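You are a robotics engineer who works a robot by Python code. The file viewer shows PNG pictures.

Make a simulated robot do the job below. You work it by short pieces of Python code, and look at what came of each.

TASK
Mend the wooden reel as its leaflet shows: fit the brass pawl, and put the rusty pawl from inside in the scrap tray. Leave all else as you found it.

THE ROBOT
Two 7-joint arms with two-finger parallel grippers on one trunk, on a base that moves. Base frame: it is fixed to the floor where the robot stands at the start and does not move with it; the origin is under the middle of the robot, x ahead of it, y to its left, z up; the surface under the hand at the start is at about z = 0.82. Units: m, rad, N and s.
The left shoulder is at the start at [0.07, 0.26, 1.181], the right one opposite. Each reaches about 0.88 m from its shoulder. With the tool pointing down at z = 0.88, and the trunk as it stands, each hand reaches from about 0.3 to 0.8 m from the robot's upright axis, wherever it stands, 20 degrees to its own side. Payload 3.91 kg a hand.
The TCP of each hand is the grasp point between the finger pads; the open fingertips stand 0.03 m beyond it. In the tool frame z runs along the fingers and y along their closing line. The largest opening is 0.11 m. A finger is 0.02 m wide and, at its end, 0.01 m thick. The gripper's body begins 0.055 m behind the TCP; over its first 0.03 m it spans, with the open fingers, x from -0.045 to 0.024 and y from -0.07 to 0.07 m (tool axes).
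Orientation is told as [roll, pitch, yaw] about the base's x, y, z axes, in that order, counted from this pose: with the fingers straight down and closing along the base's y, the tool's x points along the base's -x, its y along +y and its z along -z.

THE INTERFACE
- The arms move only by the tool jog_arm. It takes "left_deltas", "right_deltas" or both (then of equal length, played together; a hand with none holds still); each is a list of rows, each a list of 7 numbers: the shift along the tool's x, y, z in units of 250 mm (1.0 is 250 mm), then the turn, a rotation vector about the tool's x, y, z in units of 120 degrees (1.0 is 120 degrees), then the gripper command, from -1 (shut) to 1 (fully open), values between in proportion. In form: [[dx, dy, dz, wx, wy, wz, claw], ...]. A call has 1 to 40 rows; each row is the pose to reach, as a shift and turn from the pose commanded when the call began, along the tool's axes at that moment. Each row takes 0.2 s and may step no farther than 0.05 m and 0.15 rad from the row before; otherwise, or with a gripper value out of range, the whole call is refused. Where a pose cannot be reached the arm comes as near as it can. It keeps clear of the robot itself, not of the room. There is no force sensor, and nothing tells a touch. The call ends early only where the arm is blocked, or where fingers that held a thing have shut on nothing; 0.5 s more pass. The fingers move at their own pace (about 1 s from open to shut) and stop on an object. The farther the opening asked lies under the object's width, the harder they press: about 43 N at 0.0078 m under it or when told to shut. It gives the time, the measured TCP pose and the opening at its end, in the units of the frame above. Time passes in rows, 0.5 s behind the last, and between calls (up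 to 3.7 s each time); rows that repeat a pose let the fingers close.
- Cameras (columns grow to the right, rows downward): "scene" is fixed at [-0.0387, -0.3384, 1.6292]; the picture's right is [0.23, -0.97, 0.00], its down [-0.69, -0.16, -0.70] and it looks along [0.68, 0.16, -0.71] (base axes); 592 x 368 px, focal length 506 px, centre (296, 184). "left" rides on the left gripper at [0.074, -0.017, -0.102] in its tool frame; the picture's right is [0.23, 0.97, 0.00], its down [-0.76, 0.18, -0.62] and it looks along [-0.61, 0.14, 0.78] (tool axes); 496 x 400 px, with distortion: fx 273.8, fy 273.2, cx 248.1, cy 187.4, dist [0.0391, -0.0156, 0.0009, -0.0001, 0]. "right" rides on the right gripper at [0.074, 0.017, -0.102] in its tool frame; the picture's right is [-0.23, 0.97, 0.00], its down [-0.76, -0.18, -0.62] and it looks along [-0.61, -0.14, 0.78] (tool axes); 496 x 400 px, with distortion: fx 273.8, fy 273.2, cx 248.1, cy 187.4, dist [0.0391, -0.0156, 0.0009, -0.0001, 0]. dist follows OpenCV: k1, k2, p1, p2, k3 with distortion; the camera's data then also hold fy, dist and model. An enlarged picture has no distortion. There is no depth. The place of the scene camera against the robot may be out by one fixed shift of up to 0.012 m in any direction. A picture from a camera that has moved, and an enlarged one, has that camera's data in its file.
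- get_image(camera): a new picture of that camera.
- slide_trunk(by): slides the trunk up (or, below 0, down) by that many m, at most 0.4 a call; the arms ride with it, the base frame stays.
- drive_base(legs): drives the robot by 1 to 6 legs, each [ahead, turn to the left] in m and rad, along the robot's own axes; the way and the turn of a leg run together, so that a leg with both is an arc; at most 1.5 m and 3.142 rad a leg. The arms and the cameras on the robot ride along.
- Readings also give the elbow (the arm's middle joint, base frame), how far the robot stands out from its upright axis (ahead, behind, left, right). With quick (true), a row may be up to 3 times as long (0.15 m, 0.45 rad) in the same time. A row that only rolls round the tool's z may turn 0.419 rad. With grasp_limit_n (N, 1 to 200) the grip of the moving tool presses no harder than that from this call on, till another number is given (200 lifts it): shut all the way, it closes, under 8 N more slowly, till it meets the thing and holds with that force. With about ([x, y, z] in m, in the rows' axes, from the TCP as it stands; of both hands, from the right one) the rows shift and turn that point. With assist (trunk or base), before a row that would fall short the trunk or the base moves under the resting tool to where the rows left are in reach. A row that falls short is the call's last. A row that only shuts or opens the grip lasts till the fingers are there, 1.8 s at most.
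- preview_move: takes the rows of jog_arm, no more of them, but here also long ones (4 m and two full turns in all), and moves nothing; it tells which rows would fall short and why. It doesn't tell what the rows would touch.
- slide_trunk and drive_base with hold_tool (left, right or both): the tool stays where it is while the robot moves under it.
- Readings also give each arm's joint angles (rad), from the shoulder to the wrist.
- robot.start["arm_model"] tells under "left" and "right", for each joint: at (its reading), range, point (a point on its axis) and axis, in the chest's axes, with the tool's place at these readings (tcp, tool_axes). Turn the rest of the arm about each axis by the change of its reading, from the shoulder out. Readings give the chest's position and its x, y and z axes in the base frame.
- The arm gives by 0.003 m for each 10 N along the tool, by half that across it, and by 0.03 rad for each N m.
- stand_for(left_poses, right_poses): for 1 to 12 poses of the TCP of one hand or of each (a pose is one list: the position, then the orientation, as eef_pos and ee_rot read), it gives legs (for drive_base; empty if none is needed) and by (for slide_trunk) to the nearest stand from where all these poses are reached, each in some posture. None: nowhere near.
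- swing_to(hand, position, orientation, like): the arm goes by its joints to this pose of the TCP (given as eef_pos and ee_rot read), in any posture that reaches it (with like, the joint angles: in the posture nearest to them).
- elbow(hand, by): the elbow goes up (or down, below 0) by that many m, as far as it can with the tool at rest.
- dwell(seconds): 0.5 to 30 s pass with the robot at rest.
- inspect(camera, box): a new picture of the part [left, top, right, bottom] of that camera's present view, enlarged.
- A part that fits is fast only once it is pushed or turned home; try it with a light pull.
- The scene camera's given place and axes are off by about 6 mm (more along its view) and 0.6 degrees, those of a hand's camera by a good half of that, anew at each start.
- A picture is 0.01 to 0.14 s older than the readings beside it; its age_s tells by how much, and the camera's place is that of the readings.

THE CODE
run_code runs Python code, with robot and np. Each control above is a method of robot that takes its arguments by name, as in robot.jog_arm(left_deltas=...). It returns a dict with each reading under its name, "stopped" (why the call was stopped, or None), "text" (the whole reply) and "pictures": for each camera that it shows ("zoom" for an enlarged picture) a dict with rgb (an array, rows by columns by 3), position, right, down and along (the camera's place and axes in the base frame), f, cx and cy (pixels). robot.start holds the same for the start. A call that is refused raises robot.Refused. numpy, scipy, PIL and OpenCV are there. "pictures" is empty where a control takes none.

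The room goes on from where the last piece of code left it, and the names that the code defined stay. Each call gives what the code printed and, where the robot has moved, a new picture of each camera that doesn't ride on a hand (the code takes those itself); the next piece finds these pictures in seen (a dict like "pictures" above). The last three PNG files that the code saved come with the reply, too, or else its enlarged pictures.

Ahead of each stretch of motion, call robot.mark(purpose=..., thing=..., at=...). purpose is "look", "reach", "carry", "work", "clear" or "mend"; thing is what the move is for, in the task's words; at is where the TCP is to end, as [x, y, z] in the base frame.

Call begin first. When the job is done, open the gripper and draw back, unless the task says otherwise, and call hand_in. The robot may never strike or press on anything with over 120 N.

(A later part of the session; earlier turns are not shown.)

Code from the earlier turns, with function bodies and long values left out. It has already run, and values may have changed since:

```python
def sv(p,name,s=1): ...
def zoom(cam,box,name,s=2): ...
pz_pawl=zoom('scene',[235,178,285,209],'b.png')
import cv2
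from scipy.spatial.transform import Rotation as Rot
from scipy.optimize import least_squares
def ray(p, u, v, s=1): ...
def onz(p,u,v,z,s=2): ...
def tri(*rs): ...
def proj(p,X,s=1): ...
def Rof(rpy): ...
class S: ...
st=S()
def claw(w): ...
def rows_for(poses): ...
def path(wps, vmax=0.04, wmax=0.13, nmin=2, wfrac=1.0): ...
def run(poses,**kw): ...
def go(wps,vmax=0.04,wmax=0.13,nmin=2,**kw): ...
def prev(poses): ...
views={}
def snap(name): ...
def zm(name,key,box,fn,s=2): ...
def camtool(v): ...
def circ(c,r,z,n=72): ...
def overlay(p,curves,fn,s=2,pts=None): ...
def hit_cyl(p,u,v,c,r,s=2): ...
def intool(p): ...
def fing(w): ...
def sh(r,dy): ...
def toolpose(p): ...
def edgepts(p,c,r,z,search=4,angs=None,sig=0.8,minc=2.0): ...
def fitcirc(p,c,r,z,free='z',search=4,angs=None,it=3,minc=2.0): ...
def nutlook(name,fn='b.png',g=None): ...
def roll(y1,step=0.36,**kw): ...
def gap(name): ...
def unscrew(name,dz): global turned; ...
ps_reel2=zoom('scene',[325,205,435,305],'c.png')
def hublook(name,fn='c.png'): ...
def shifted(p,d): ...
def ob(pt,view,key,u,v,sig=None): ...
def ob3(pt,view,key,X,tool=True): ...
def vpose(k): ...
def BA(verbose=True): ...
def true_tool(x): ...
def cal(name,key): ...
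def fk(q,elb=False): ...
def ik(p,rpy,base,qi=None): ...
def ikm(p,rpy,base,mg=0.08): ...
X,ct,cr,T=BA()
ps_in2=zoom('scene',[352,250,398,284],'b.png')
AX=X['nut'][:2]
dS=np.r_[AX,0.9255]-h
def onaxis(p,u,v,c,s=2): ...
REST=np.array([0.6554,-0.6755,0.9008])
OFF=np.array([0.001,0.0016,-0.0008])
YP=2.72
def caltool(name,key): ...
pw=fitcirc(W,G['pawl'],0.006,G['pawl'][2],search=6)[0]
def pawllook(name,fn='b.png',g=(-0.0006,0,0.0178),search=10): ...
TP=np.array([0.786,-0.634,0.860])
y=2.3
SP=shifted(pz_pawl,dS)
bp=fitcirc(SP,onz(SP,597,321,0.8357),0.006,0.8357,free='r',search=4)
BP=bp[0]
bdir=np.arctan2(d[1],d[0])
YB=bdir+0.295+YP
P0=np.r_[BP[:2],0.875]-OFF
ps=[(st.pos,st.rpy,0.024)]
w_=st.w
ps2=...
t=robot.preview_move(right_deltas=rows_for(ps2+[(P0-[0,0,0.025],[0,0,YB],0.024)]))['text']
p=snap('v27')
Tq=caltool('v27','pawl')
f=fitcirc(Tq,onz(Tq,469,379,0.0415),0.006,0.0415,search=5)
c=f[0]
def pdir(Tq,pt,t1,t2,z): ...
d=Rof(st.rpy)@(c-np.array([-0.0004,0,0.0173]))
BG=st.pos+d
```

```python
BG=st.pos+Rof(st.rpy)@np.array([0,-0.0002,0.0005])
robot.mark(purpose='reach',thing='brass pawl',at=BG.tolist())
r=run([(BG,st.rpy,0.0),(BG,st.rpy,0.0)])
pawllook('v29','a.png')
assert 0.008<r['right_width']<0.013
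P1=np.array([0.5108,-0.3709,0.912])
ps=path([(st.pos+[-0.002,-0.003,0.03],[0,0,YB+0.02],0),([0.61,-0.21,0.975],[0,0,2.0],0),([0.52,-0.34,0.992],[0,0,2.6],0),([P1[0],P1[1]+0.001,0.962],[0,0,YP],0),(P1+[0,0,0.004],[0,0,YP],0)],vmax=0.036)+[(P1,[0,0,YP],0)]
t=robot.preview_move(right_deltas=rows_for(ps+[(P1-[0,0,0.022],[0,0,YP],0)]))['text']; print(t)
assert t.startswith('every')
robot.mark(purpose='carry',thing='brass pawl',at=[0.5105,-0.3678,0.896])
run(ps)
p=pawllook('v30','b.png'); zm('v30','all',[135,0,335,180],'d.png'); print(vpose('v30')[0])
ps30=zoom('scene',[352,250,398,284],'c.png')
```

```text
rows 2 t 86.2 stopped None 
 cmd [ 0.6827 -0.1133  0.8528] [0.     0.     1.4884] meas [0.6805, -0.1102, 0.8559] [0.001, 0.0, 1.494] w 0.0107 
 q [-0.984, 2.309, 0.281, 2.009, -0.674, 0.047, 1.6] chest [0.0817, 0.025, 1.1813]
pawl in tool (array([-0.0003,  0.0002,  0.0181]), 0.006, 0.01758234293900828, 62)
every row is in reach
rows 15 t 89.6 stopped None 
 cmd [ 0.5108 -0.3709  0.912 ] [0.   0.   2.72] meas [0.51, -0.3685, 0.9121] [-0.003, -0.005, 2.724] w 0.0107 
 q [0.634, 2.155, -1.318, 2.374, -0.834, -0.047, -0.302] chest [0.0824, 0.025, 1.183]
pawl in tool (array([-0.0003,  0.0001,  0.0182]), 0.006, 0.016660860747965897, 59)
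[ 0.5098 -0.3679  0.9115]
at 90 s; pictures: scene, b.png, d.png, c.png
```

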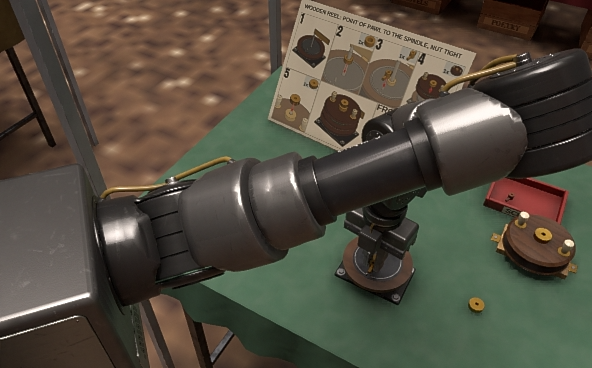

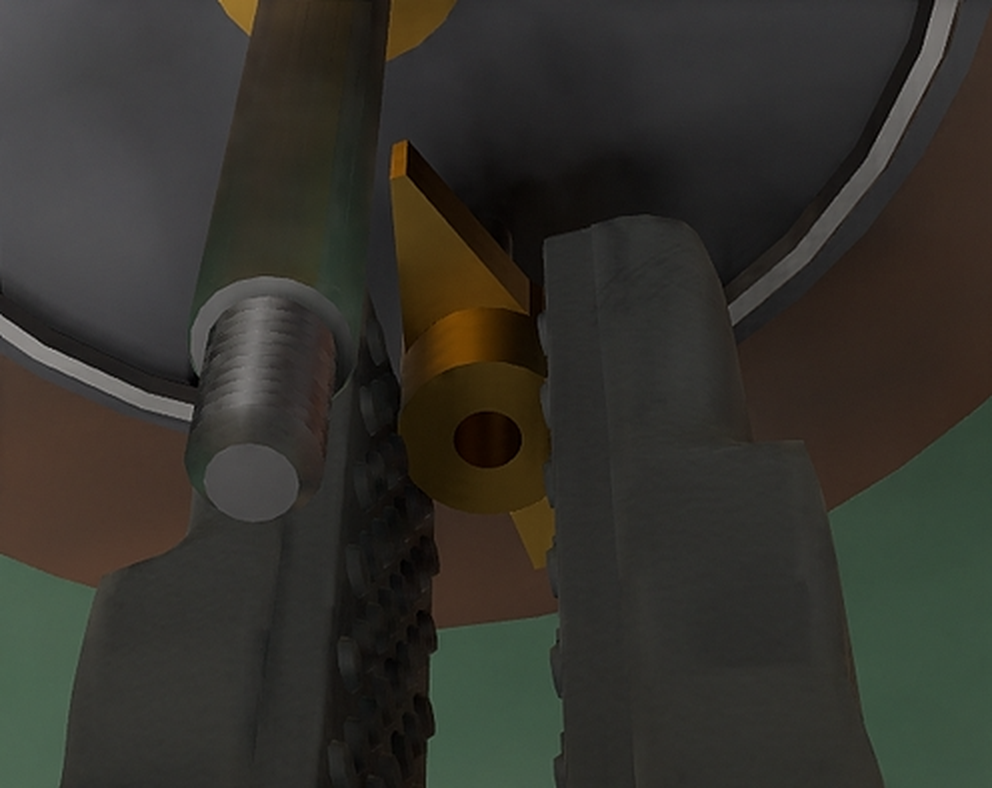

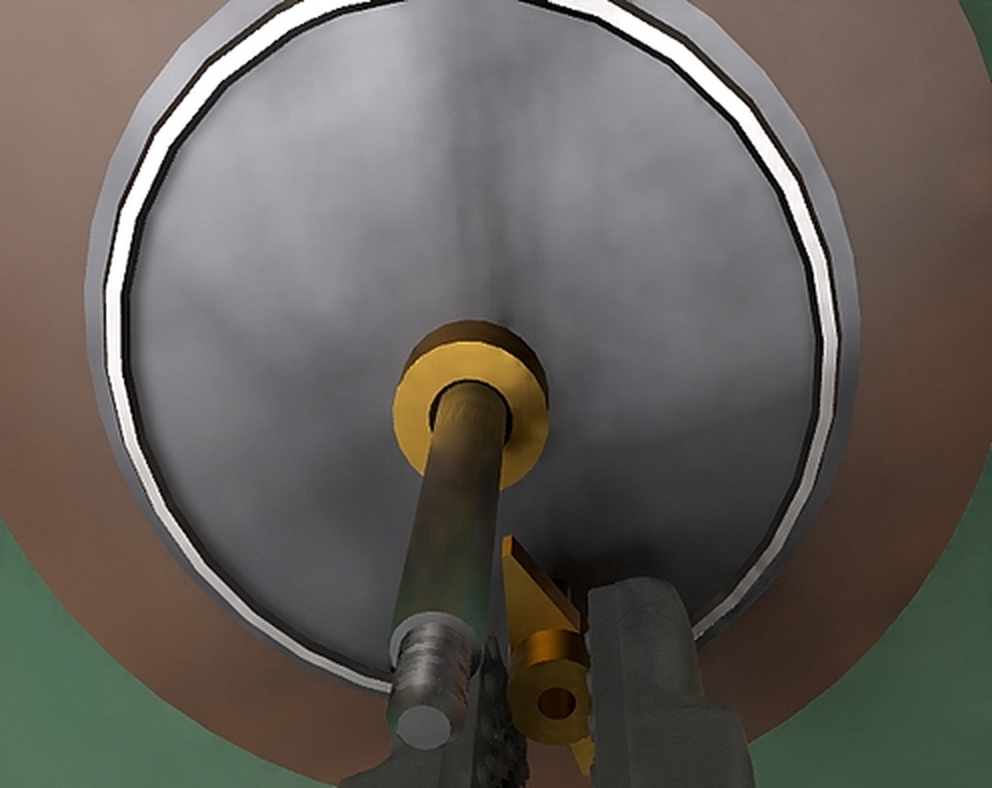

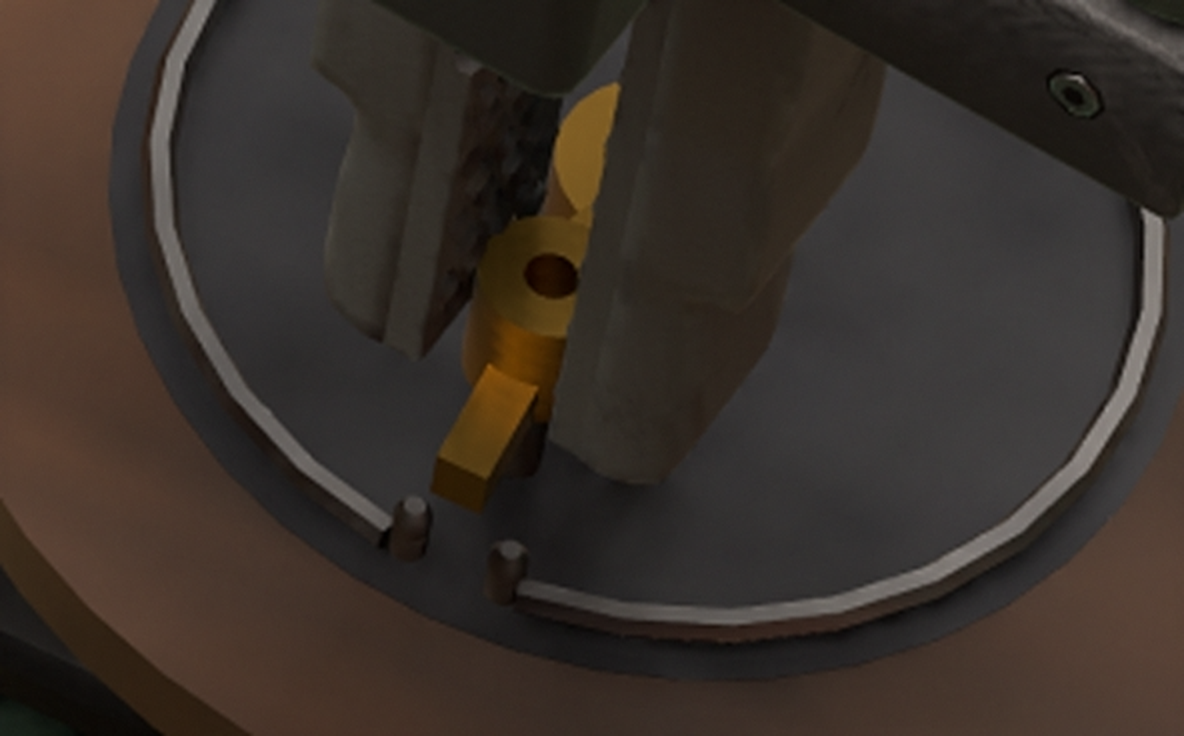

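```python
def reelfeat(name,tipuv):
    Tq=caltool(name,'pawl'); Ta=caltool(name,'all'); t,R=vpose(name)
    g=R.T@(np.array([0.5361,-0.3768,0.938])-t); tip=fitcirc(Tq,onz(Tq,*tipuv,g[2]),0.002,g[2],search=4)
    g=R.T@(np.array([0.5362,-0.3766,0.875])-t)+(tip[0]-g); sp=fitcirc(Ta,g,0.009,g[2],search=4)
    return tip[0],sp[0],t,R
tip,sp,t,R=reelfeat('v21',(291,554)); TIPW=t+R@tip; SPW=t+R@sp; print(TIPW,SPW,pw)
def reelpose(name,tipuv):
    tip,sp,t,R=reelfeat(name,tipuv)
    def res(x):
        R2=Rot.from_rotvec(x[3:]).as_matrix()@R; t2=t+x[:3]; r=[x[:3]/0.002,x[3:]/0.002]
        for m,Wp,sr in((tip,TIPW,0.0004),(sp,SPW,0.0005)):
            e=R2.T@(Wp-t2)-m; d=(m-ct)/np.linalg.norm(m-ct); r+=[(e-d*(e@d))/0.00003,[e@d/sr]]
        return np.concatenate(r)
    x=least_squares(res,np.zeros(6),x_scale=1e-3).x; print('corr',x)
    return t+x[:3],Rot.from_rotvec(x[3:]).as_matrix()@R
s0=fitcirc(ps_in2,onz(ps_in2,532,375,pw[2]),0.00225,pw[2],free='r',search=2)[0]; dS3=pw-s0
def pawlerr(name,tipuv,ps,suv):
    t,R=reelpose(name,tipuv); c=t+R@views[name]['pawl']; o=t+R@ct
    Sx=shifted(ps,dS3); s=fitcirc(Sx,onz(Sx,*suv,c[2]),0.00225,c[2],free='r',search=2.5)[0]
    Xp,e=tri((o,(c-o)/np.linalg.norm(c-o)),(Sx['position'],(s-Sx['position'])/np.linalg.norm(s-Sx['position'])))
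    print('hand',c-pw,'scene',s-pw,'both',Xp-pw,e,'tilt',Rot.from_matrix(R@Rof([0,0,YP]).T).as_rotvec()); return Xp-pw
e=pawlerr('v30',(252,482),ps30,(551,275))
Tq=caltool('v30','pawl'); d=onz(Tq,398,178,0.0252)-views['v30']['pawl']; print(np.arctan2(d[1],d[0]))
Tq=caltool('v23','pawl'); d=onz(Tq,401,185,0.0237)-views['v23']['pawl']; print(np.arctan2(d[1],d[0]))
```

```text
[ 0.5361 -0.3768  0.9379] [ 0.5362 -0.3766  0.875 ] [ 0.5093 -0.3685  0.8788]
corr [-0.0006 -0.0006  0.0003  0.0002 -0.0003 -0.    ]
hand [-0.0005  0.      0.0148] scene [-0.0006 -0.      0.0148] both [-0.0006  0.      0.0148] [4.273369377560451e-05, 4.273369377552467e-05] tilt [0.0043 0.0036 0.0045]
-0.1284972531434738
-0.1104776211935604
at 90 s; pictures: none, as the robot has not moved
```

```python
robot.mark(purpose='carry',thing='brass pawl',at=[0.5105,-0.3678,0.896])
run([(st.pos+[0.0006,0,-0.0025],st.rpy,0)])
p=pawllook('v31','b.png'); zm('v31','all',[135,0,335,180],'d.png'); print(vpose('v31')[0])
ps31=zoom('scene',[352,250,398,284],'c.png')
def match(ref,uv,new,h=22,s=2):
    g=lambda p: cv2.cvtColor(p['rgb'].astype(np.uint8),cv2.COLOR_RGB2GRAY)
    u,v=int(uv[0]/s),int(uv[1]/s); Tm=ref['rgb'].astype(np.uint8)[v-h:v+h,u-h:u+h]
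    m=cv2.matchTemplate(new['rgb'].astype(np.uint8),Tm,cv2.TM_CCOEFF_NORMED); _,mx,_,l=cv2.minMaxLoc(m); print('match',mx); return ((l[0]+h)*s,(l[1]+h)*s)
tu=match(views['v30']['z']['pawl'],(252,482),views['v31']['z']['pawl'],28); su=match(ps30,(551,275),ps31,16); print(tu,su)
e=pawlerr('v31',tu,ps31,su)
```

```text
rows 1 t 90.3 stopped None 
 cmd [ 0.5114 -0.3709  0.9095] [0.   0.   2.72] meas [0.5109, -0.3674, 0.9093] [-0.003, -0.005, 2.724] w 0.0107 
 q [0.634, 2.149, -1.323, 2.37, -0.833, -0.052, -0.302] chest [0.0823, 0.0251, 1.183]
pawl in tool (array([-0.0003,  0.0001,  0.0182]), 0.006, 0.016567307665199624, 62)
[ 0.5102 -0.3677  0.9094]
match 0.9588102698326111
match 0.9851446151733398
(256, 520) (548, 284)
corr [-0.0005 -0.0008  0.0003  0.0001 -0.0006 -0.    ]
hand [-0.      0.      0.0126] scene [-0.     -0.      0.0126] both [-0.      0.      0.0126] [2.3683002994619974e-05, 2.3683002994701086e-05] tilt [0.0038 0.0035 0.0046]
at 90 s; pictures: scene, b.png, d.png, c.png
```

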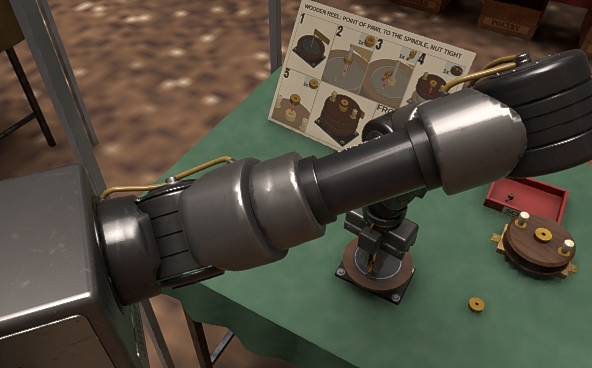

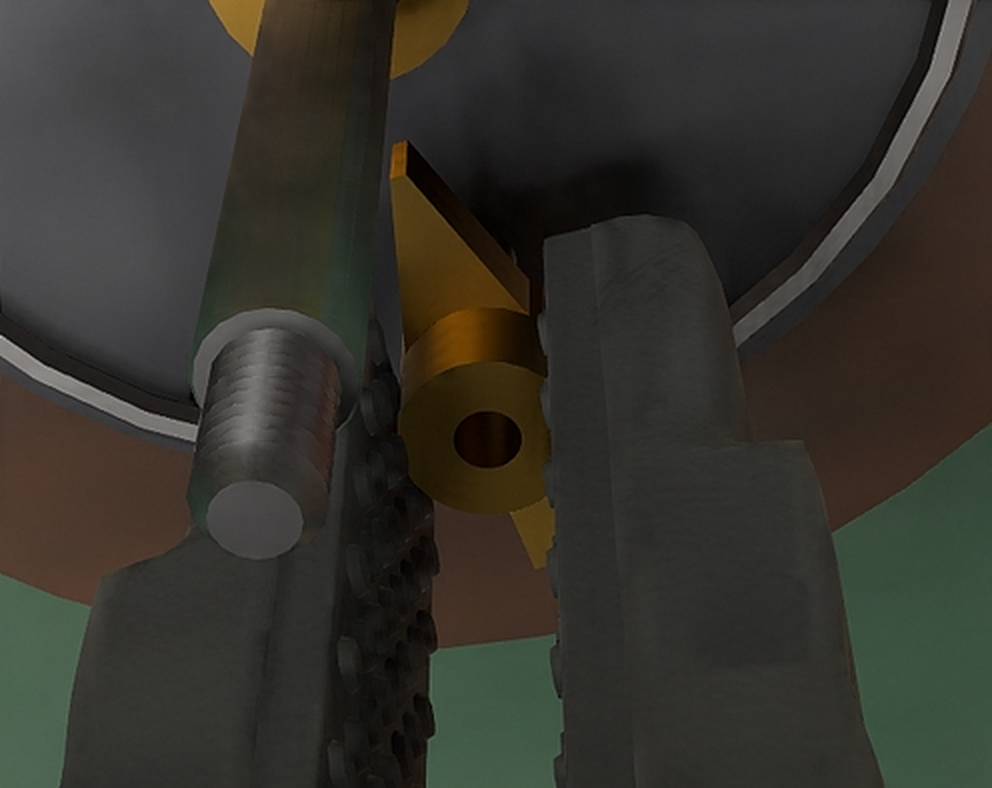

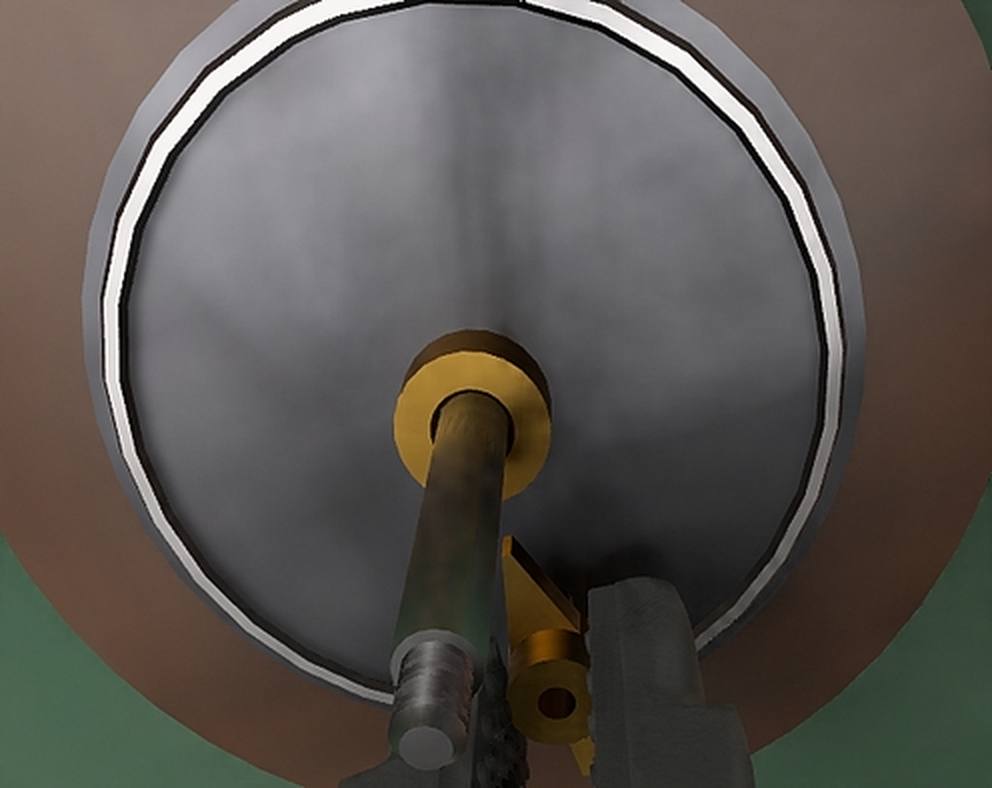

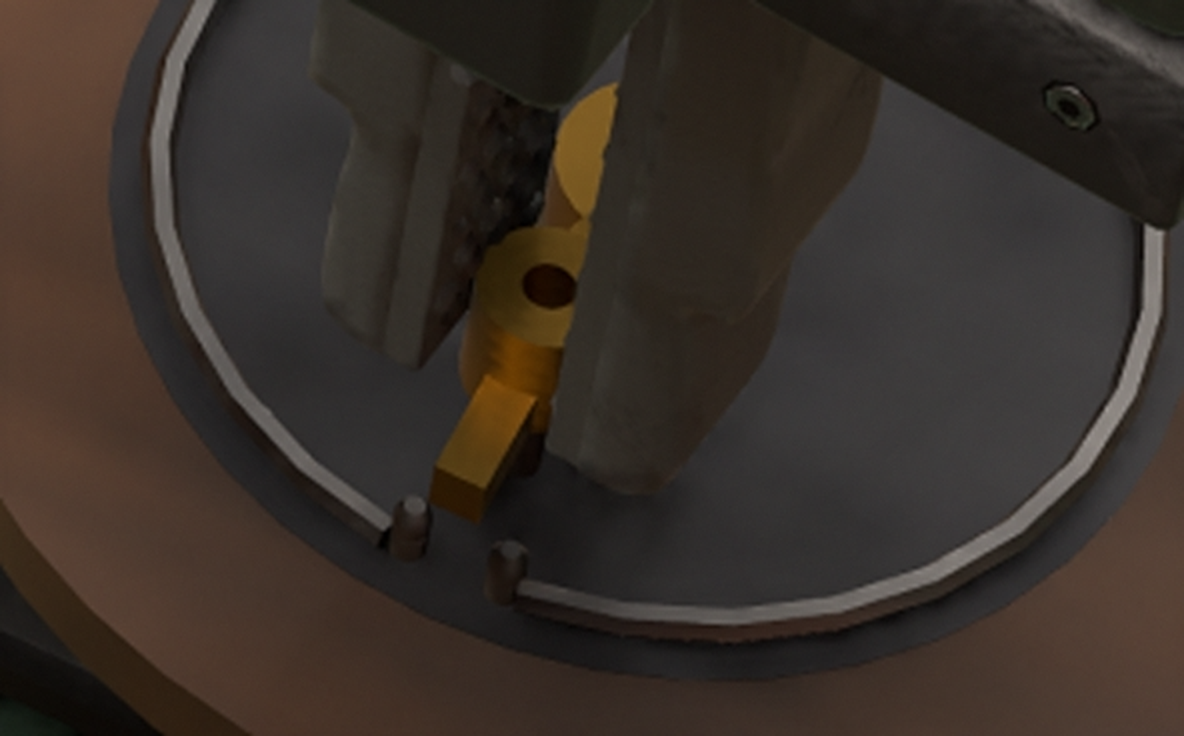

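```python
PSEAT=st.pos+[0,0,-0.0126]
robot.mark(purpose='work',thing='brass pawl',at=[0.5105,-0.3678,0.8965])
go([(PSEAT+[0,0,-0.0022],[0,0,YP-0.008],0)],vmax=0.0035)
p=pawllook('v32','b.png'); zm('v32','all',[135,0,335,180],'d.png'); print(vpose('v32')[0])
ps32=zoom('scene',[352,250,398,284],'c.png')
su=match(ps30,(551,275),ps32,16); Sx=shifted(ps32,dS3); print(fitcirc(Sx,onz(Sx,532,375,pw[2]),0.00225,pw[2],free='r',search=2.5)[0]-pw)
```

```text
rows 6 t 91.7 stopped None 
 cmd [ 0.5114 -0.3709  0.8947] [0.    0.    2.712] meas [0.5118, -0.3684, 0.8967] [-0.007, 0.0, 2.714] w 0.0107 
 q [0.639, 2.122, -1.363, 2.358, -0.808, -0.089, -0.307] chest [0.0818, 0.0265, 1.1825]
pawl in tool (array([-0.0002,  0.0002,  0.018 ]), 0.006, 0.02071873603575391, 64)
[ 0.511  -0.3678  0.8965]
match 0.6270803809165955
[ 0.0003 -0.      0.    ]
at 92 s; pictures: scene, b.png, d.png, c.png
```

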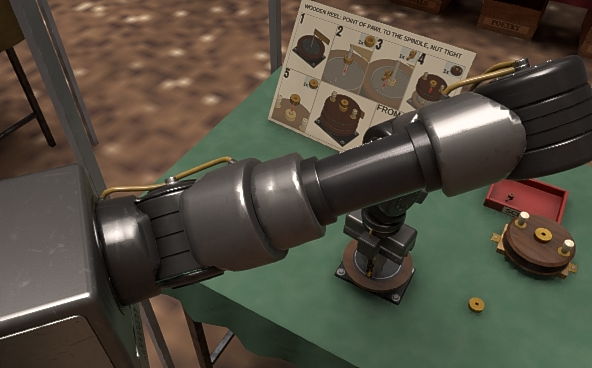

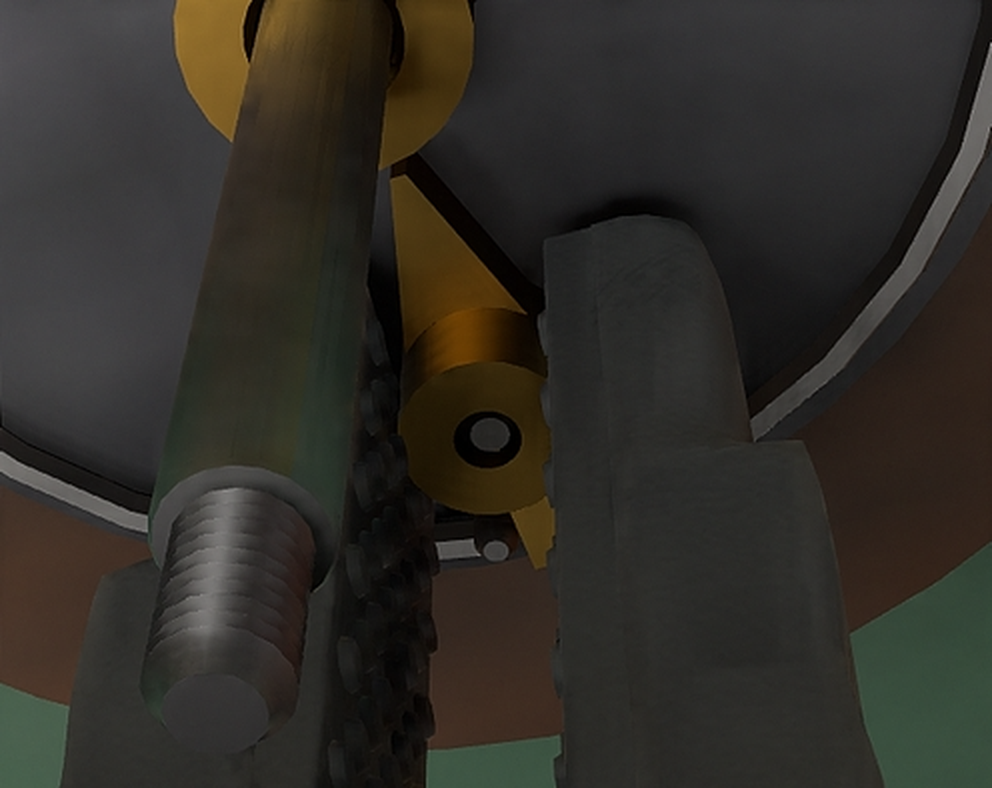

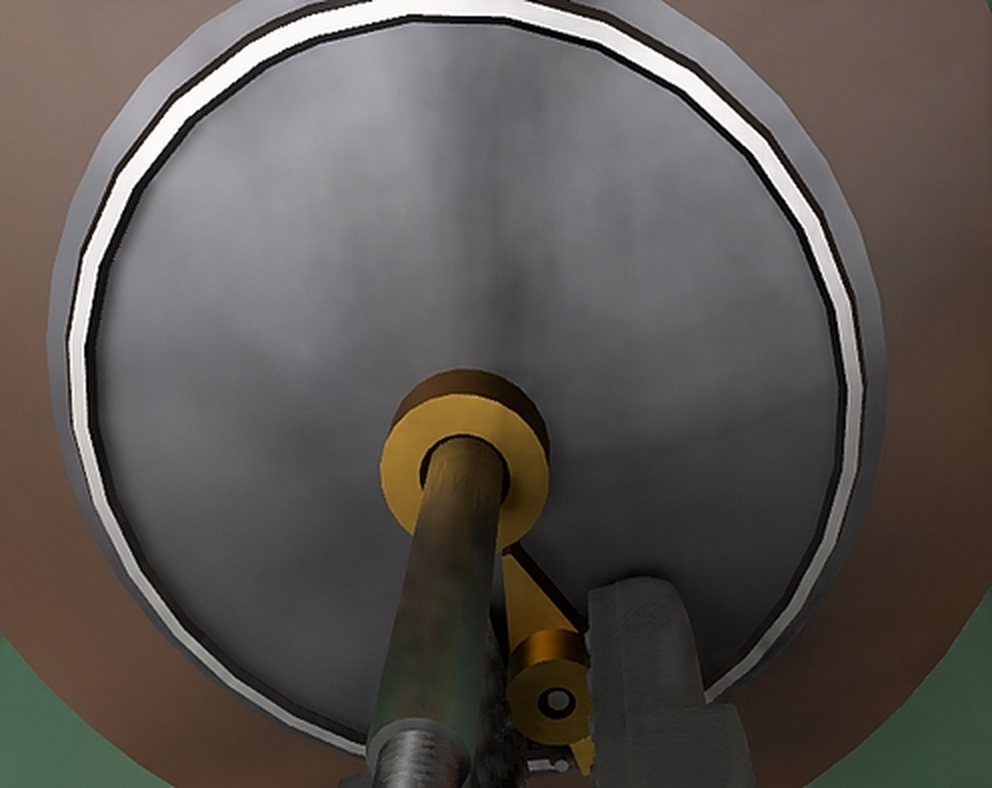

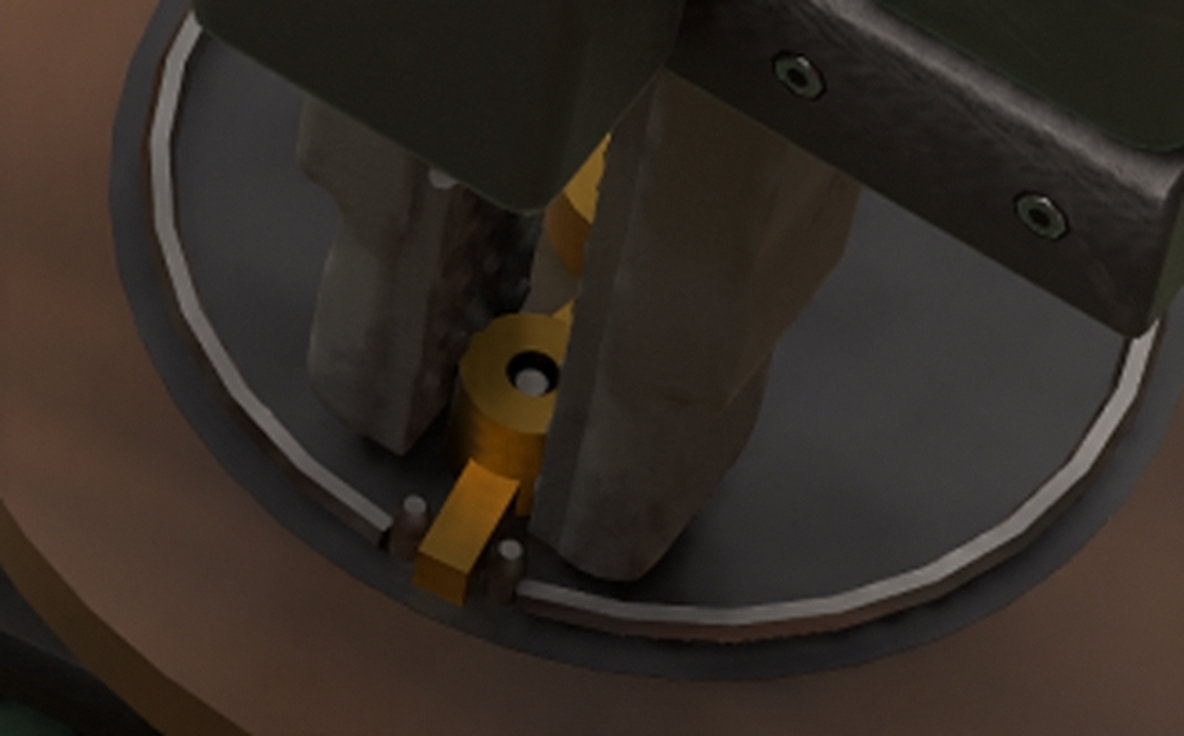

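```python
robot.mark(purpose='clear',thing='brass pawl',at=[0.5105,-0.3678,0.897])
run([(PSEAT,st.rpy,0.0),(PSEAT,st.rpy,0.02)])
pawllook('v33','a.png')
R2=REST+[0,-0.0007,0]
ps=path([(st.pos+[0,0,0.03],st.rpy,0.02),(st.pos+[0,-0.002,0.075],[0,0,2.75],0.024),([0.535,-0.43,1.0],[0,0,3.2],0.036),([0.645,-0.65,0.975],[0,0,4.4],0.044),(R2+[0,0,0.035],[0,0,4.55],0.044),(R2+[0,0,0.004],[0,0,4.55],0.044)],vmax=0.034,wmax=0.135)+[(R2,[0,0,4.55],0.044)]
t=robot.preview_move(right_deltas=rows_for(ps))['text']; print(t)
assert t.startswith('every')
robot.mark(purpose='reach',thing='spool',at=[0.6563,-0.6738,0.9])
run(ps)
p=hublook('v34','b.png'); print(vpose('v34')[0])
ps34=zoom('scene',[352,250,398,284],'c.png'); ps34b=zoom('scene',[325,205,435,305],'d.png')
```

```text
rows 2 t 92.6 stopped None 
 cmd [ 0.5114 -0.3709  0.8969] [0.    0.    2.712] meas [0.5104, -0.3675, 0.8972] [-0.007, -0.002, 2.714] w 0.0195 
 q [0.637, 2.126, -1.36, 2.361, -0.81, -0.086, -0.305] chest [0.0823, 0.026, 1.1823]
pawl in tool (array([-0.0001,  0.0002,  0.0188]), 0.006, 0.01464346880676072, 87)
every row is in reach
rows 22 t 97.5 stopped None 
 cmd [ 0.6554 -0.6762  0.9008] [0.   0.   4.55] meas [0.6549, -0.6743, 0.9] [0.001, 0.006, -1.731] w 0.0445 
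 q [0.054, 1.82, -1.398, 0.88, -0.36, 0.918, -2.641] chest [0.0815, 0.0252, 1.1821]
hub in tool (array([-0.0014,  0.0007,  0.0162]), 0.015, 0.035501331896768164, 88)
[ 0.6546 -0.6734  0.9004]
at 98 s; pictures: scene, b.png, c.png, d.png
```

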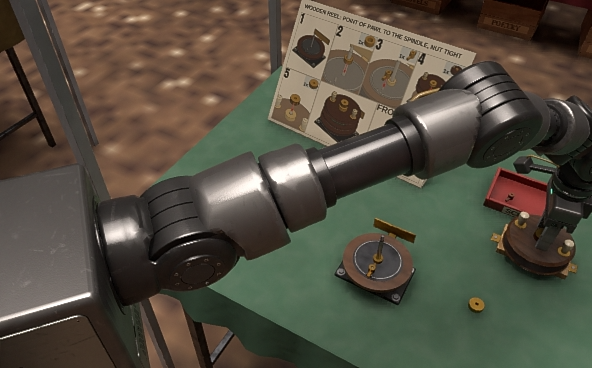

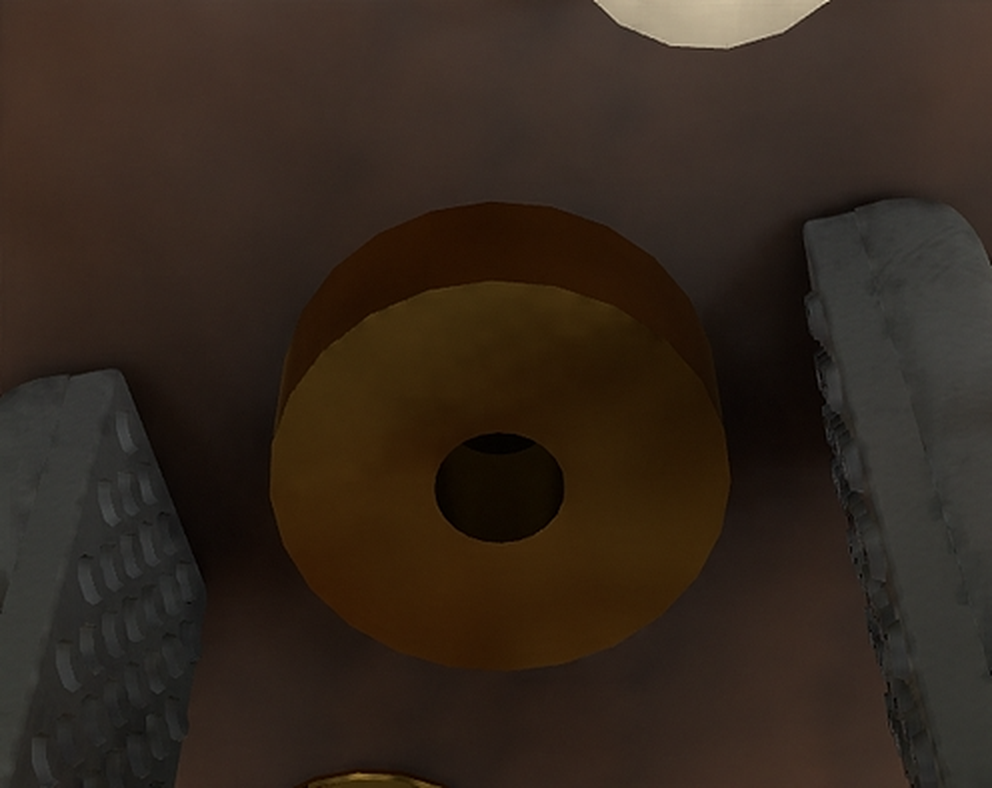

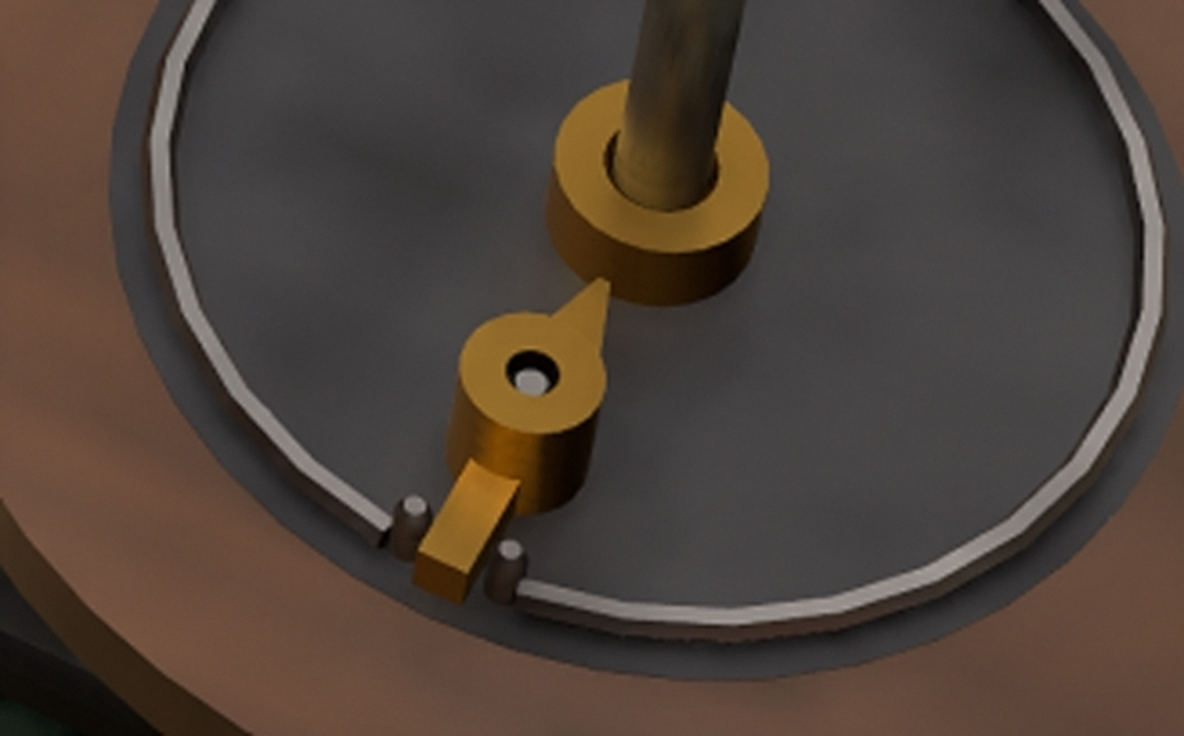

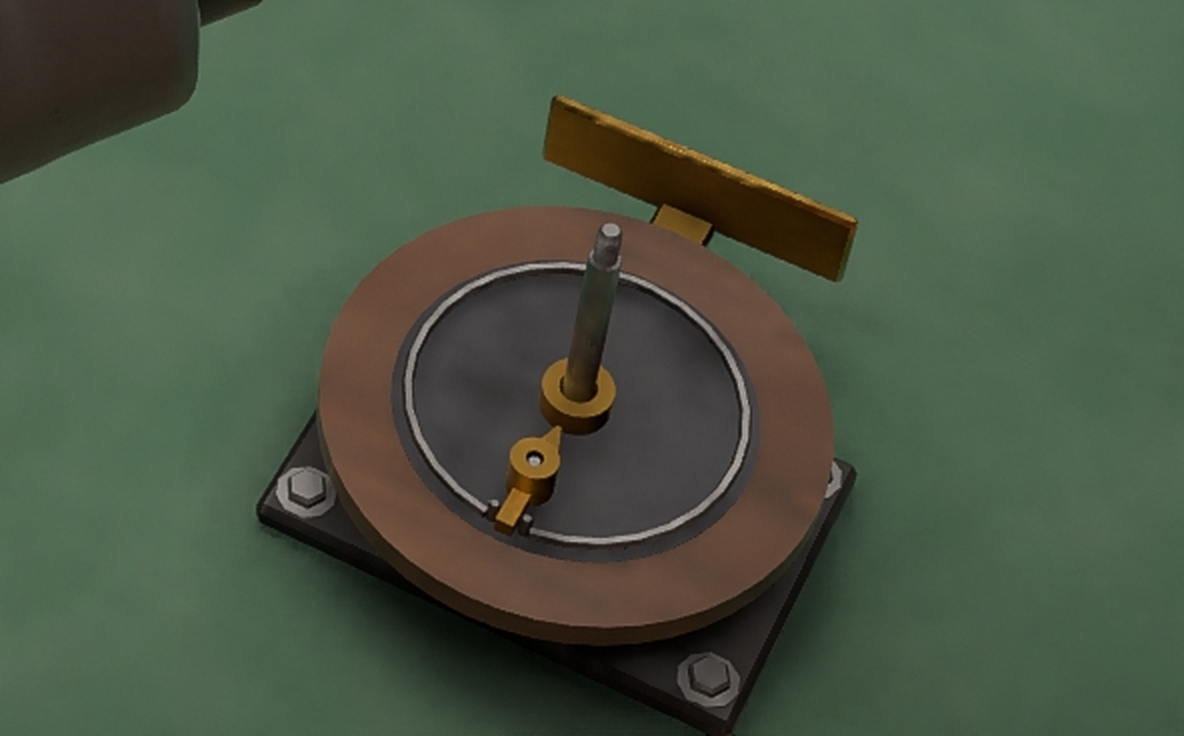

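```python
P=st.pos+Rof(st.rpy)@np.array([-0.0004,0.001,0.0002])
robot.mark(purpose='reach',thing='spool',at=P.tolist())
r=run([(P,st.rpy,0.036),(P,st.rpy,0.0)])
hublook('v35','a.png')
assert 0.026<r['right_width']<0.031
P1=np.array([0.5376,-0.3788,1.016])
ps=path([(st.pos+[0,0,0.022],st.rpy,0),([0.645,-0.65,0.98],[0,0,4.6],0),([0.585,-0.50,1.04],[0,0,4.78],0),([0.542,-0.39,1.038],[0,0,4.9],0),(P1+[0,0,0.004],[0,0,4.9],0)],vmax=0.032)+[(P1,[0,0,4.9],0)]
t=robot.preview_move(right_deltas=rows_for(ps+[(P1-[0,0,0.08],[0,0,4.9],0)]))['text']; print(t)
assert t.startswith('every')
robot.mark(purpose='carry',thing='spool',at=[0.537,-0.376,0.941])
run(ps)
p=hublook('v36','a.png'); sv(p,'b.png',2); print(vpose('v36')[0])
zm('v36','rim',[150,0,350,100],'d.png')
ps36=zoom('scene',[325,180,445,305],'c.png')
```

```text
rows 2 t 98.2 stopped None 
 cmd [ 0.6563 -0.6768  0.9006] [0.   0.   4.55] meas [0.6554, -0.6734, 0.9015] [-0.001, 0.008, -1.731] w 0.0294 
 q [0.047, 1.815, -1.395, 0.871, -0.358, 0.925, -2.641] chest [0.0817, 0.0251, 1.1821]
hub in tool (array([-0.0007, -0.0003,  0.0166]), 0.015, 0.03894853557112089, 83)
every row is in reach
rows 15 t 101.7 stopped None 
 cmd [ 0.5376 -0.3788  1.016 ] [0.  0.  4.9] meas [0.5378, -0.3765, 1.0151] [0.001, 0.001, -1.378] w 0.0293 
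 q [0.401, 2.428, -1.04, 2.323, -0.731, 0.291, -2.478] chest [0.0817, 0.0253, 1.1819]
hub in tool (array([-0.0006, -0.0002,  0.0166]), 0.015, 0.037915560678508306, 85)
[ 0.5376 -0.3766  1.0149]
at 102 s; pictures: scene, b.png, d.png, c.png
```

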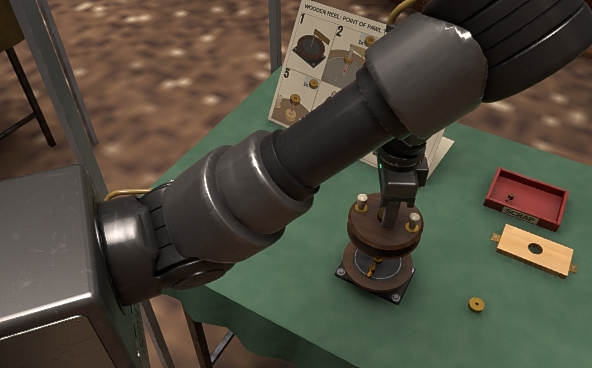

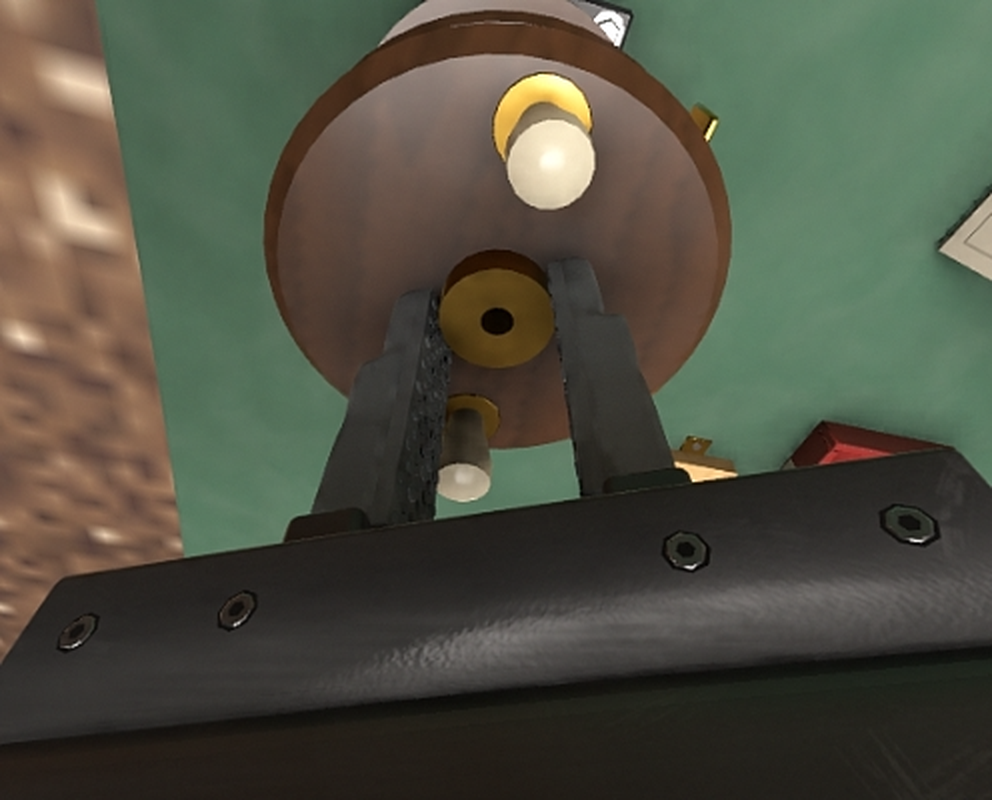

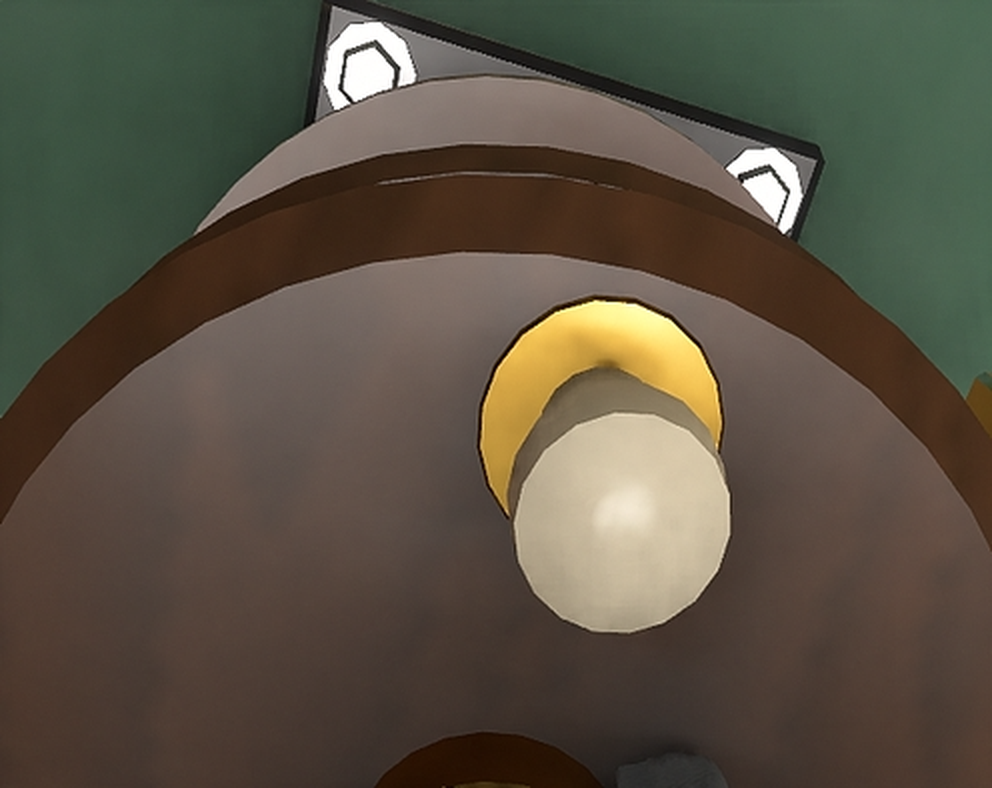

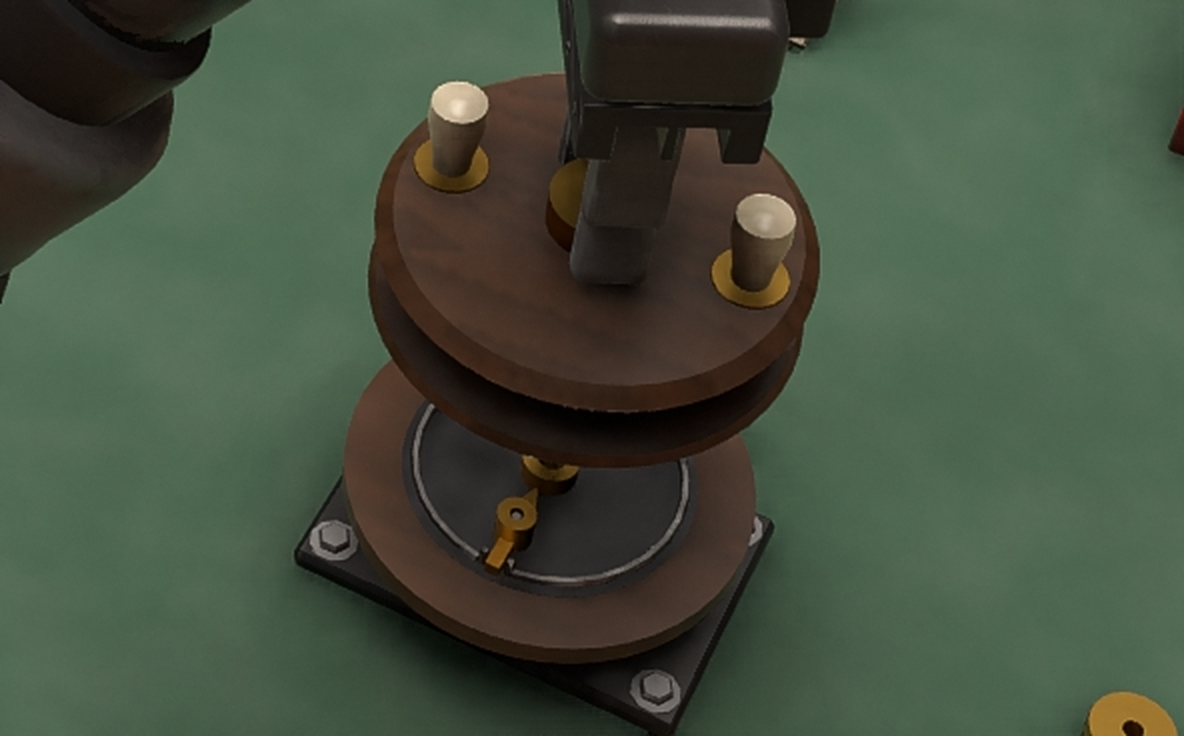

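```python
def knobs(ps,uv1,uv2,z):
    Sx=shifted(ps,dS); a=fitcirc(Sx,onz(Sx,*uv1,z),0.0083,z,free='r',search=2.5);b=fitcirc(Sx,onz(Sx,*uv2,z),0.0083,z,free='r',search=2.5)
    d=a[0]-b[0]; return (a[0]+b[0])/2,np.arctan2(d[1],d[0]),np.linalg.norm(d),a[1],b[1]
k0=knobs(ps_reel2,(439,144),(793,295),0.9405); print(k0)
F0c=fitcirc(shifted(ps_reel2,dS),AX,0.058,0.9145,free='r',search=2.5,angs=np.linspace(1.3,4.9,80)); print('face0',F0c)
def spoolerr(name,ps):
    t,R=vpose(name); hub=t+R@true_tool(views[name]['hub']); dz=hub[2]-0.9252
    Sx=shifted(ps,dS); uv=[proj(Sx,np.r_[k0[0][:2]+s*0.045*np.array([np.cos(k0[1]),np.sin(k0[1])]),0.9405+dz],2)[0] for s in(1,-1)]
    k=knobs(ps,*uv,0.9405+dz); print('dz',dz,'knobs',k[0]-k0[0],'turn',k[1]-k0[1],k[2:])
    F=fitcirc(Sx,AX,0.058,0.9145+dz,free='r',search=2.5,angs=np.linspace(1.3,4.9,80)); print('face',F[0]-F0c[0],F[1:])
    Wr=cal(name,'rim'); a0=np.arctan2(*(Wr['position'][:2]-AX)[::-1])
    B=fitcirc(Wr,AX,0.063,0.8662,free='r',search=4,angs=a0+np.linspace(-0.95,0.95,80)); B2=fitcirc(Wr,AX,0.063,0.8662,free=None,search=4,angs=a0+np.linspace(-0.95,0.95,80))
    print('back',B,B2[0],'hub',hub,'bore mouth',t+R@(true_tool(views[name]['hub'])+[0,0,0.05]),'AX',AX)
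spoolerr('v36',ps36)
print(fitcirc(shifted(ps34b,dS),AX,0.063,0.8662,free='r',search=3))
for k,(a,b) in dict(v36=((550,164),(464,482))).items():
    Tq=caltool(k,'full'); print(fitcirc(Tq,[0,0],0.058,0.027,search=3),fitcirc(caltool('v16','full'),[0,0],0.058,0.027,search=3), onz(Tq,*a,0.0015),onz(Tq,*b,0.0015))
```

```text
(array([ 0.5383, -0.3759,  0.9405]), np.float64(1.2759941123377605), np.float64(0.09034787682787282), np.float64(0.008059926927389719), np.float64(0.008044209816912755))
face0 (array([ 0.5374, -0.3758,  0.9145]), np.float64(0.0580004563249017), 0.06153101821670948, 80)
dz 0.07305723490423377 knobs [-0.0008  0.0004  0.0731] turn 0.036852974718860176 (np.float64(0.090149040996172), np.float64(0.008044568121945025), np.float64(0.00804918114692322))
face [-0.0009  0.0003  0.0731] (np.float64(0.05795952136102235), 0.05393011379068585, 78)
back (array([ 0.5375, -0.3768,  0.8662]), np.float64(0.06422670705616101), 0.028631053888880653, 66) [ 0.5375 -0.3753  0.8662] hub [ 0.5376 -0.3758  0.9983] bore mouth [ 0.5378 -0.3758  0.9483] AX [ 0.537  -0.3759]
(array([ 0.5378, -0.3755,  0.8662]), np.float64(0.06409593346083747), 0.1081083355097684, 90)
(array([0.0007, 0.0001, 0.0274]), 0.058, 0.10389271119940965, 68) (array([0.0007, 0.0001, 0.0267]), 0.058, 0.06327899885949506, 68) [0.0417 0.0199 0.0015] [-0.0407 -0.0193  0.0015]
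at 102 s; pictures: none, as the robot has not moved
```

```python
robot.mark(purpose='carry',thing='spool',at=[0.537,-0.376,0.941])
P=st.pos+[-0.0002,-0.0002,0]; YS=4.9-0.037
go([([P[0],P[1],1.009],[0,0,YS],0),([P[0],P[1],0.986],[0,0,YS],0)],vmax=0.005)
p=hublook('v37','a.png'); print(vpose('v37')[0])
zm('v37','rim',[150,0,350,100],'d.png')
ps37=zoom('scene',[325,180,445,305],'c.png'); spoolerr('v37',ps37)
```

```text
rows 7 t 103.6 stopped None 
 cmd [ 0.5374 -0.379   0.986 ] [0.    0.    4.863] meas [0.5366, -0.3775, 0.9855] [0.0, 0.001, -1.417] w 0.0293 
 q [0.398, 2.353, -1.087, 2.32, -0.721, 0.206, -2.443] chest [0.0816, 0.0252, 1.1818]
hub in tool (array([-0.0008, -0.0002,  0.0168]), 0.015, 0.03686145033456219, 81)
[ 0.5371 -0.3772  0.9855]
dz 0.04345519487084293 knobs [ 0.0006 -0.0003  0.0435] turn -0.0029524188511709237 (np.float64(0.0903371545079384), np.float64(0.00804469975058731), np.float64(0.008041088357560598))
face [ 0.0005 -0.0003  0.0435] (np.float64(0.058027721832548874), 0.027101488384043138, 79)
back (array([ 0.5365, -0.3762,  0.8662]), np.float64(0.06406506124822685), 0.04098956148672339, 69) [ 0.5364 -0.375   0.8662] hub [ 0.5371 -0.3765  0.9687] bore mouth [ 0.5372 -0.3764  0.9187] AX [ 0.537  -0.3759]
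at 104 s; pictures: scene, a.png, d.png, c.png
```

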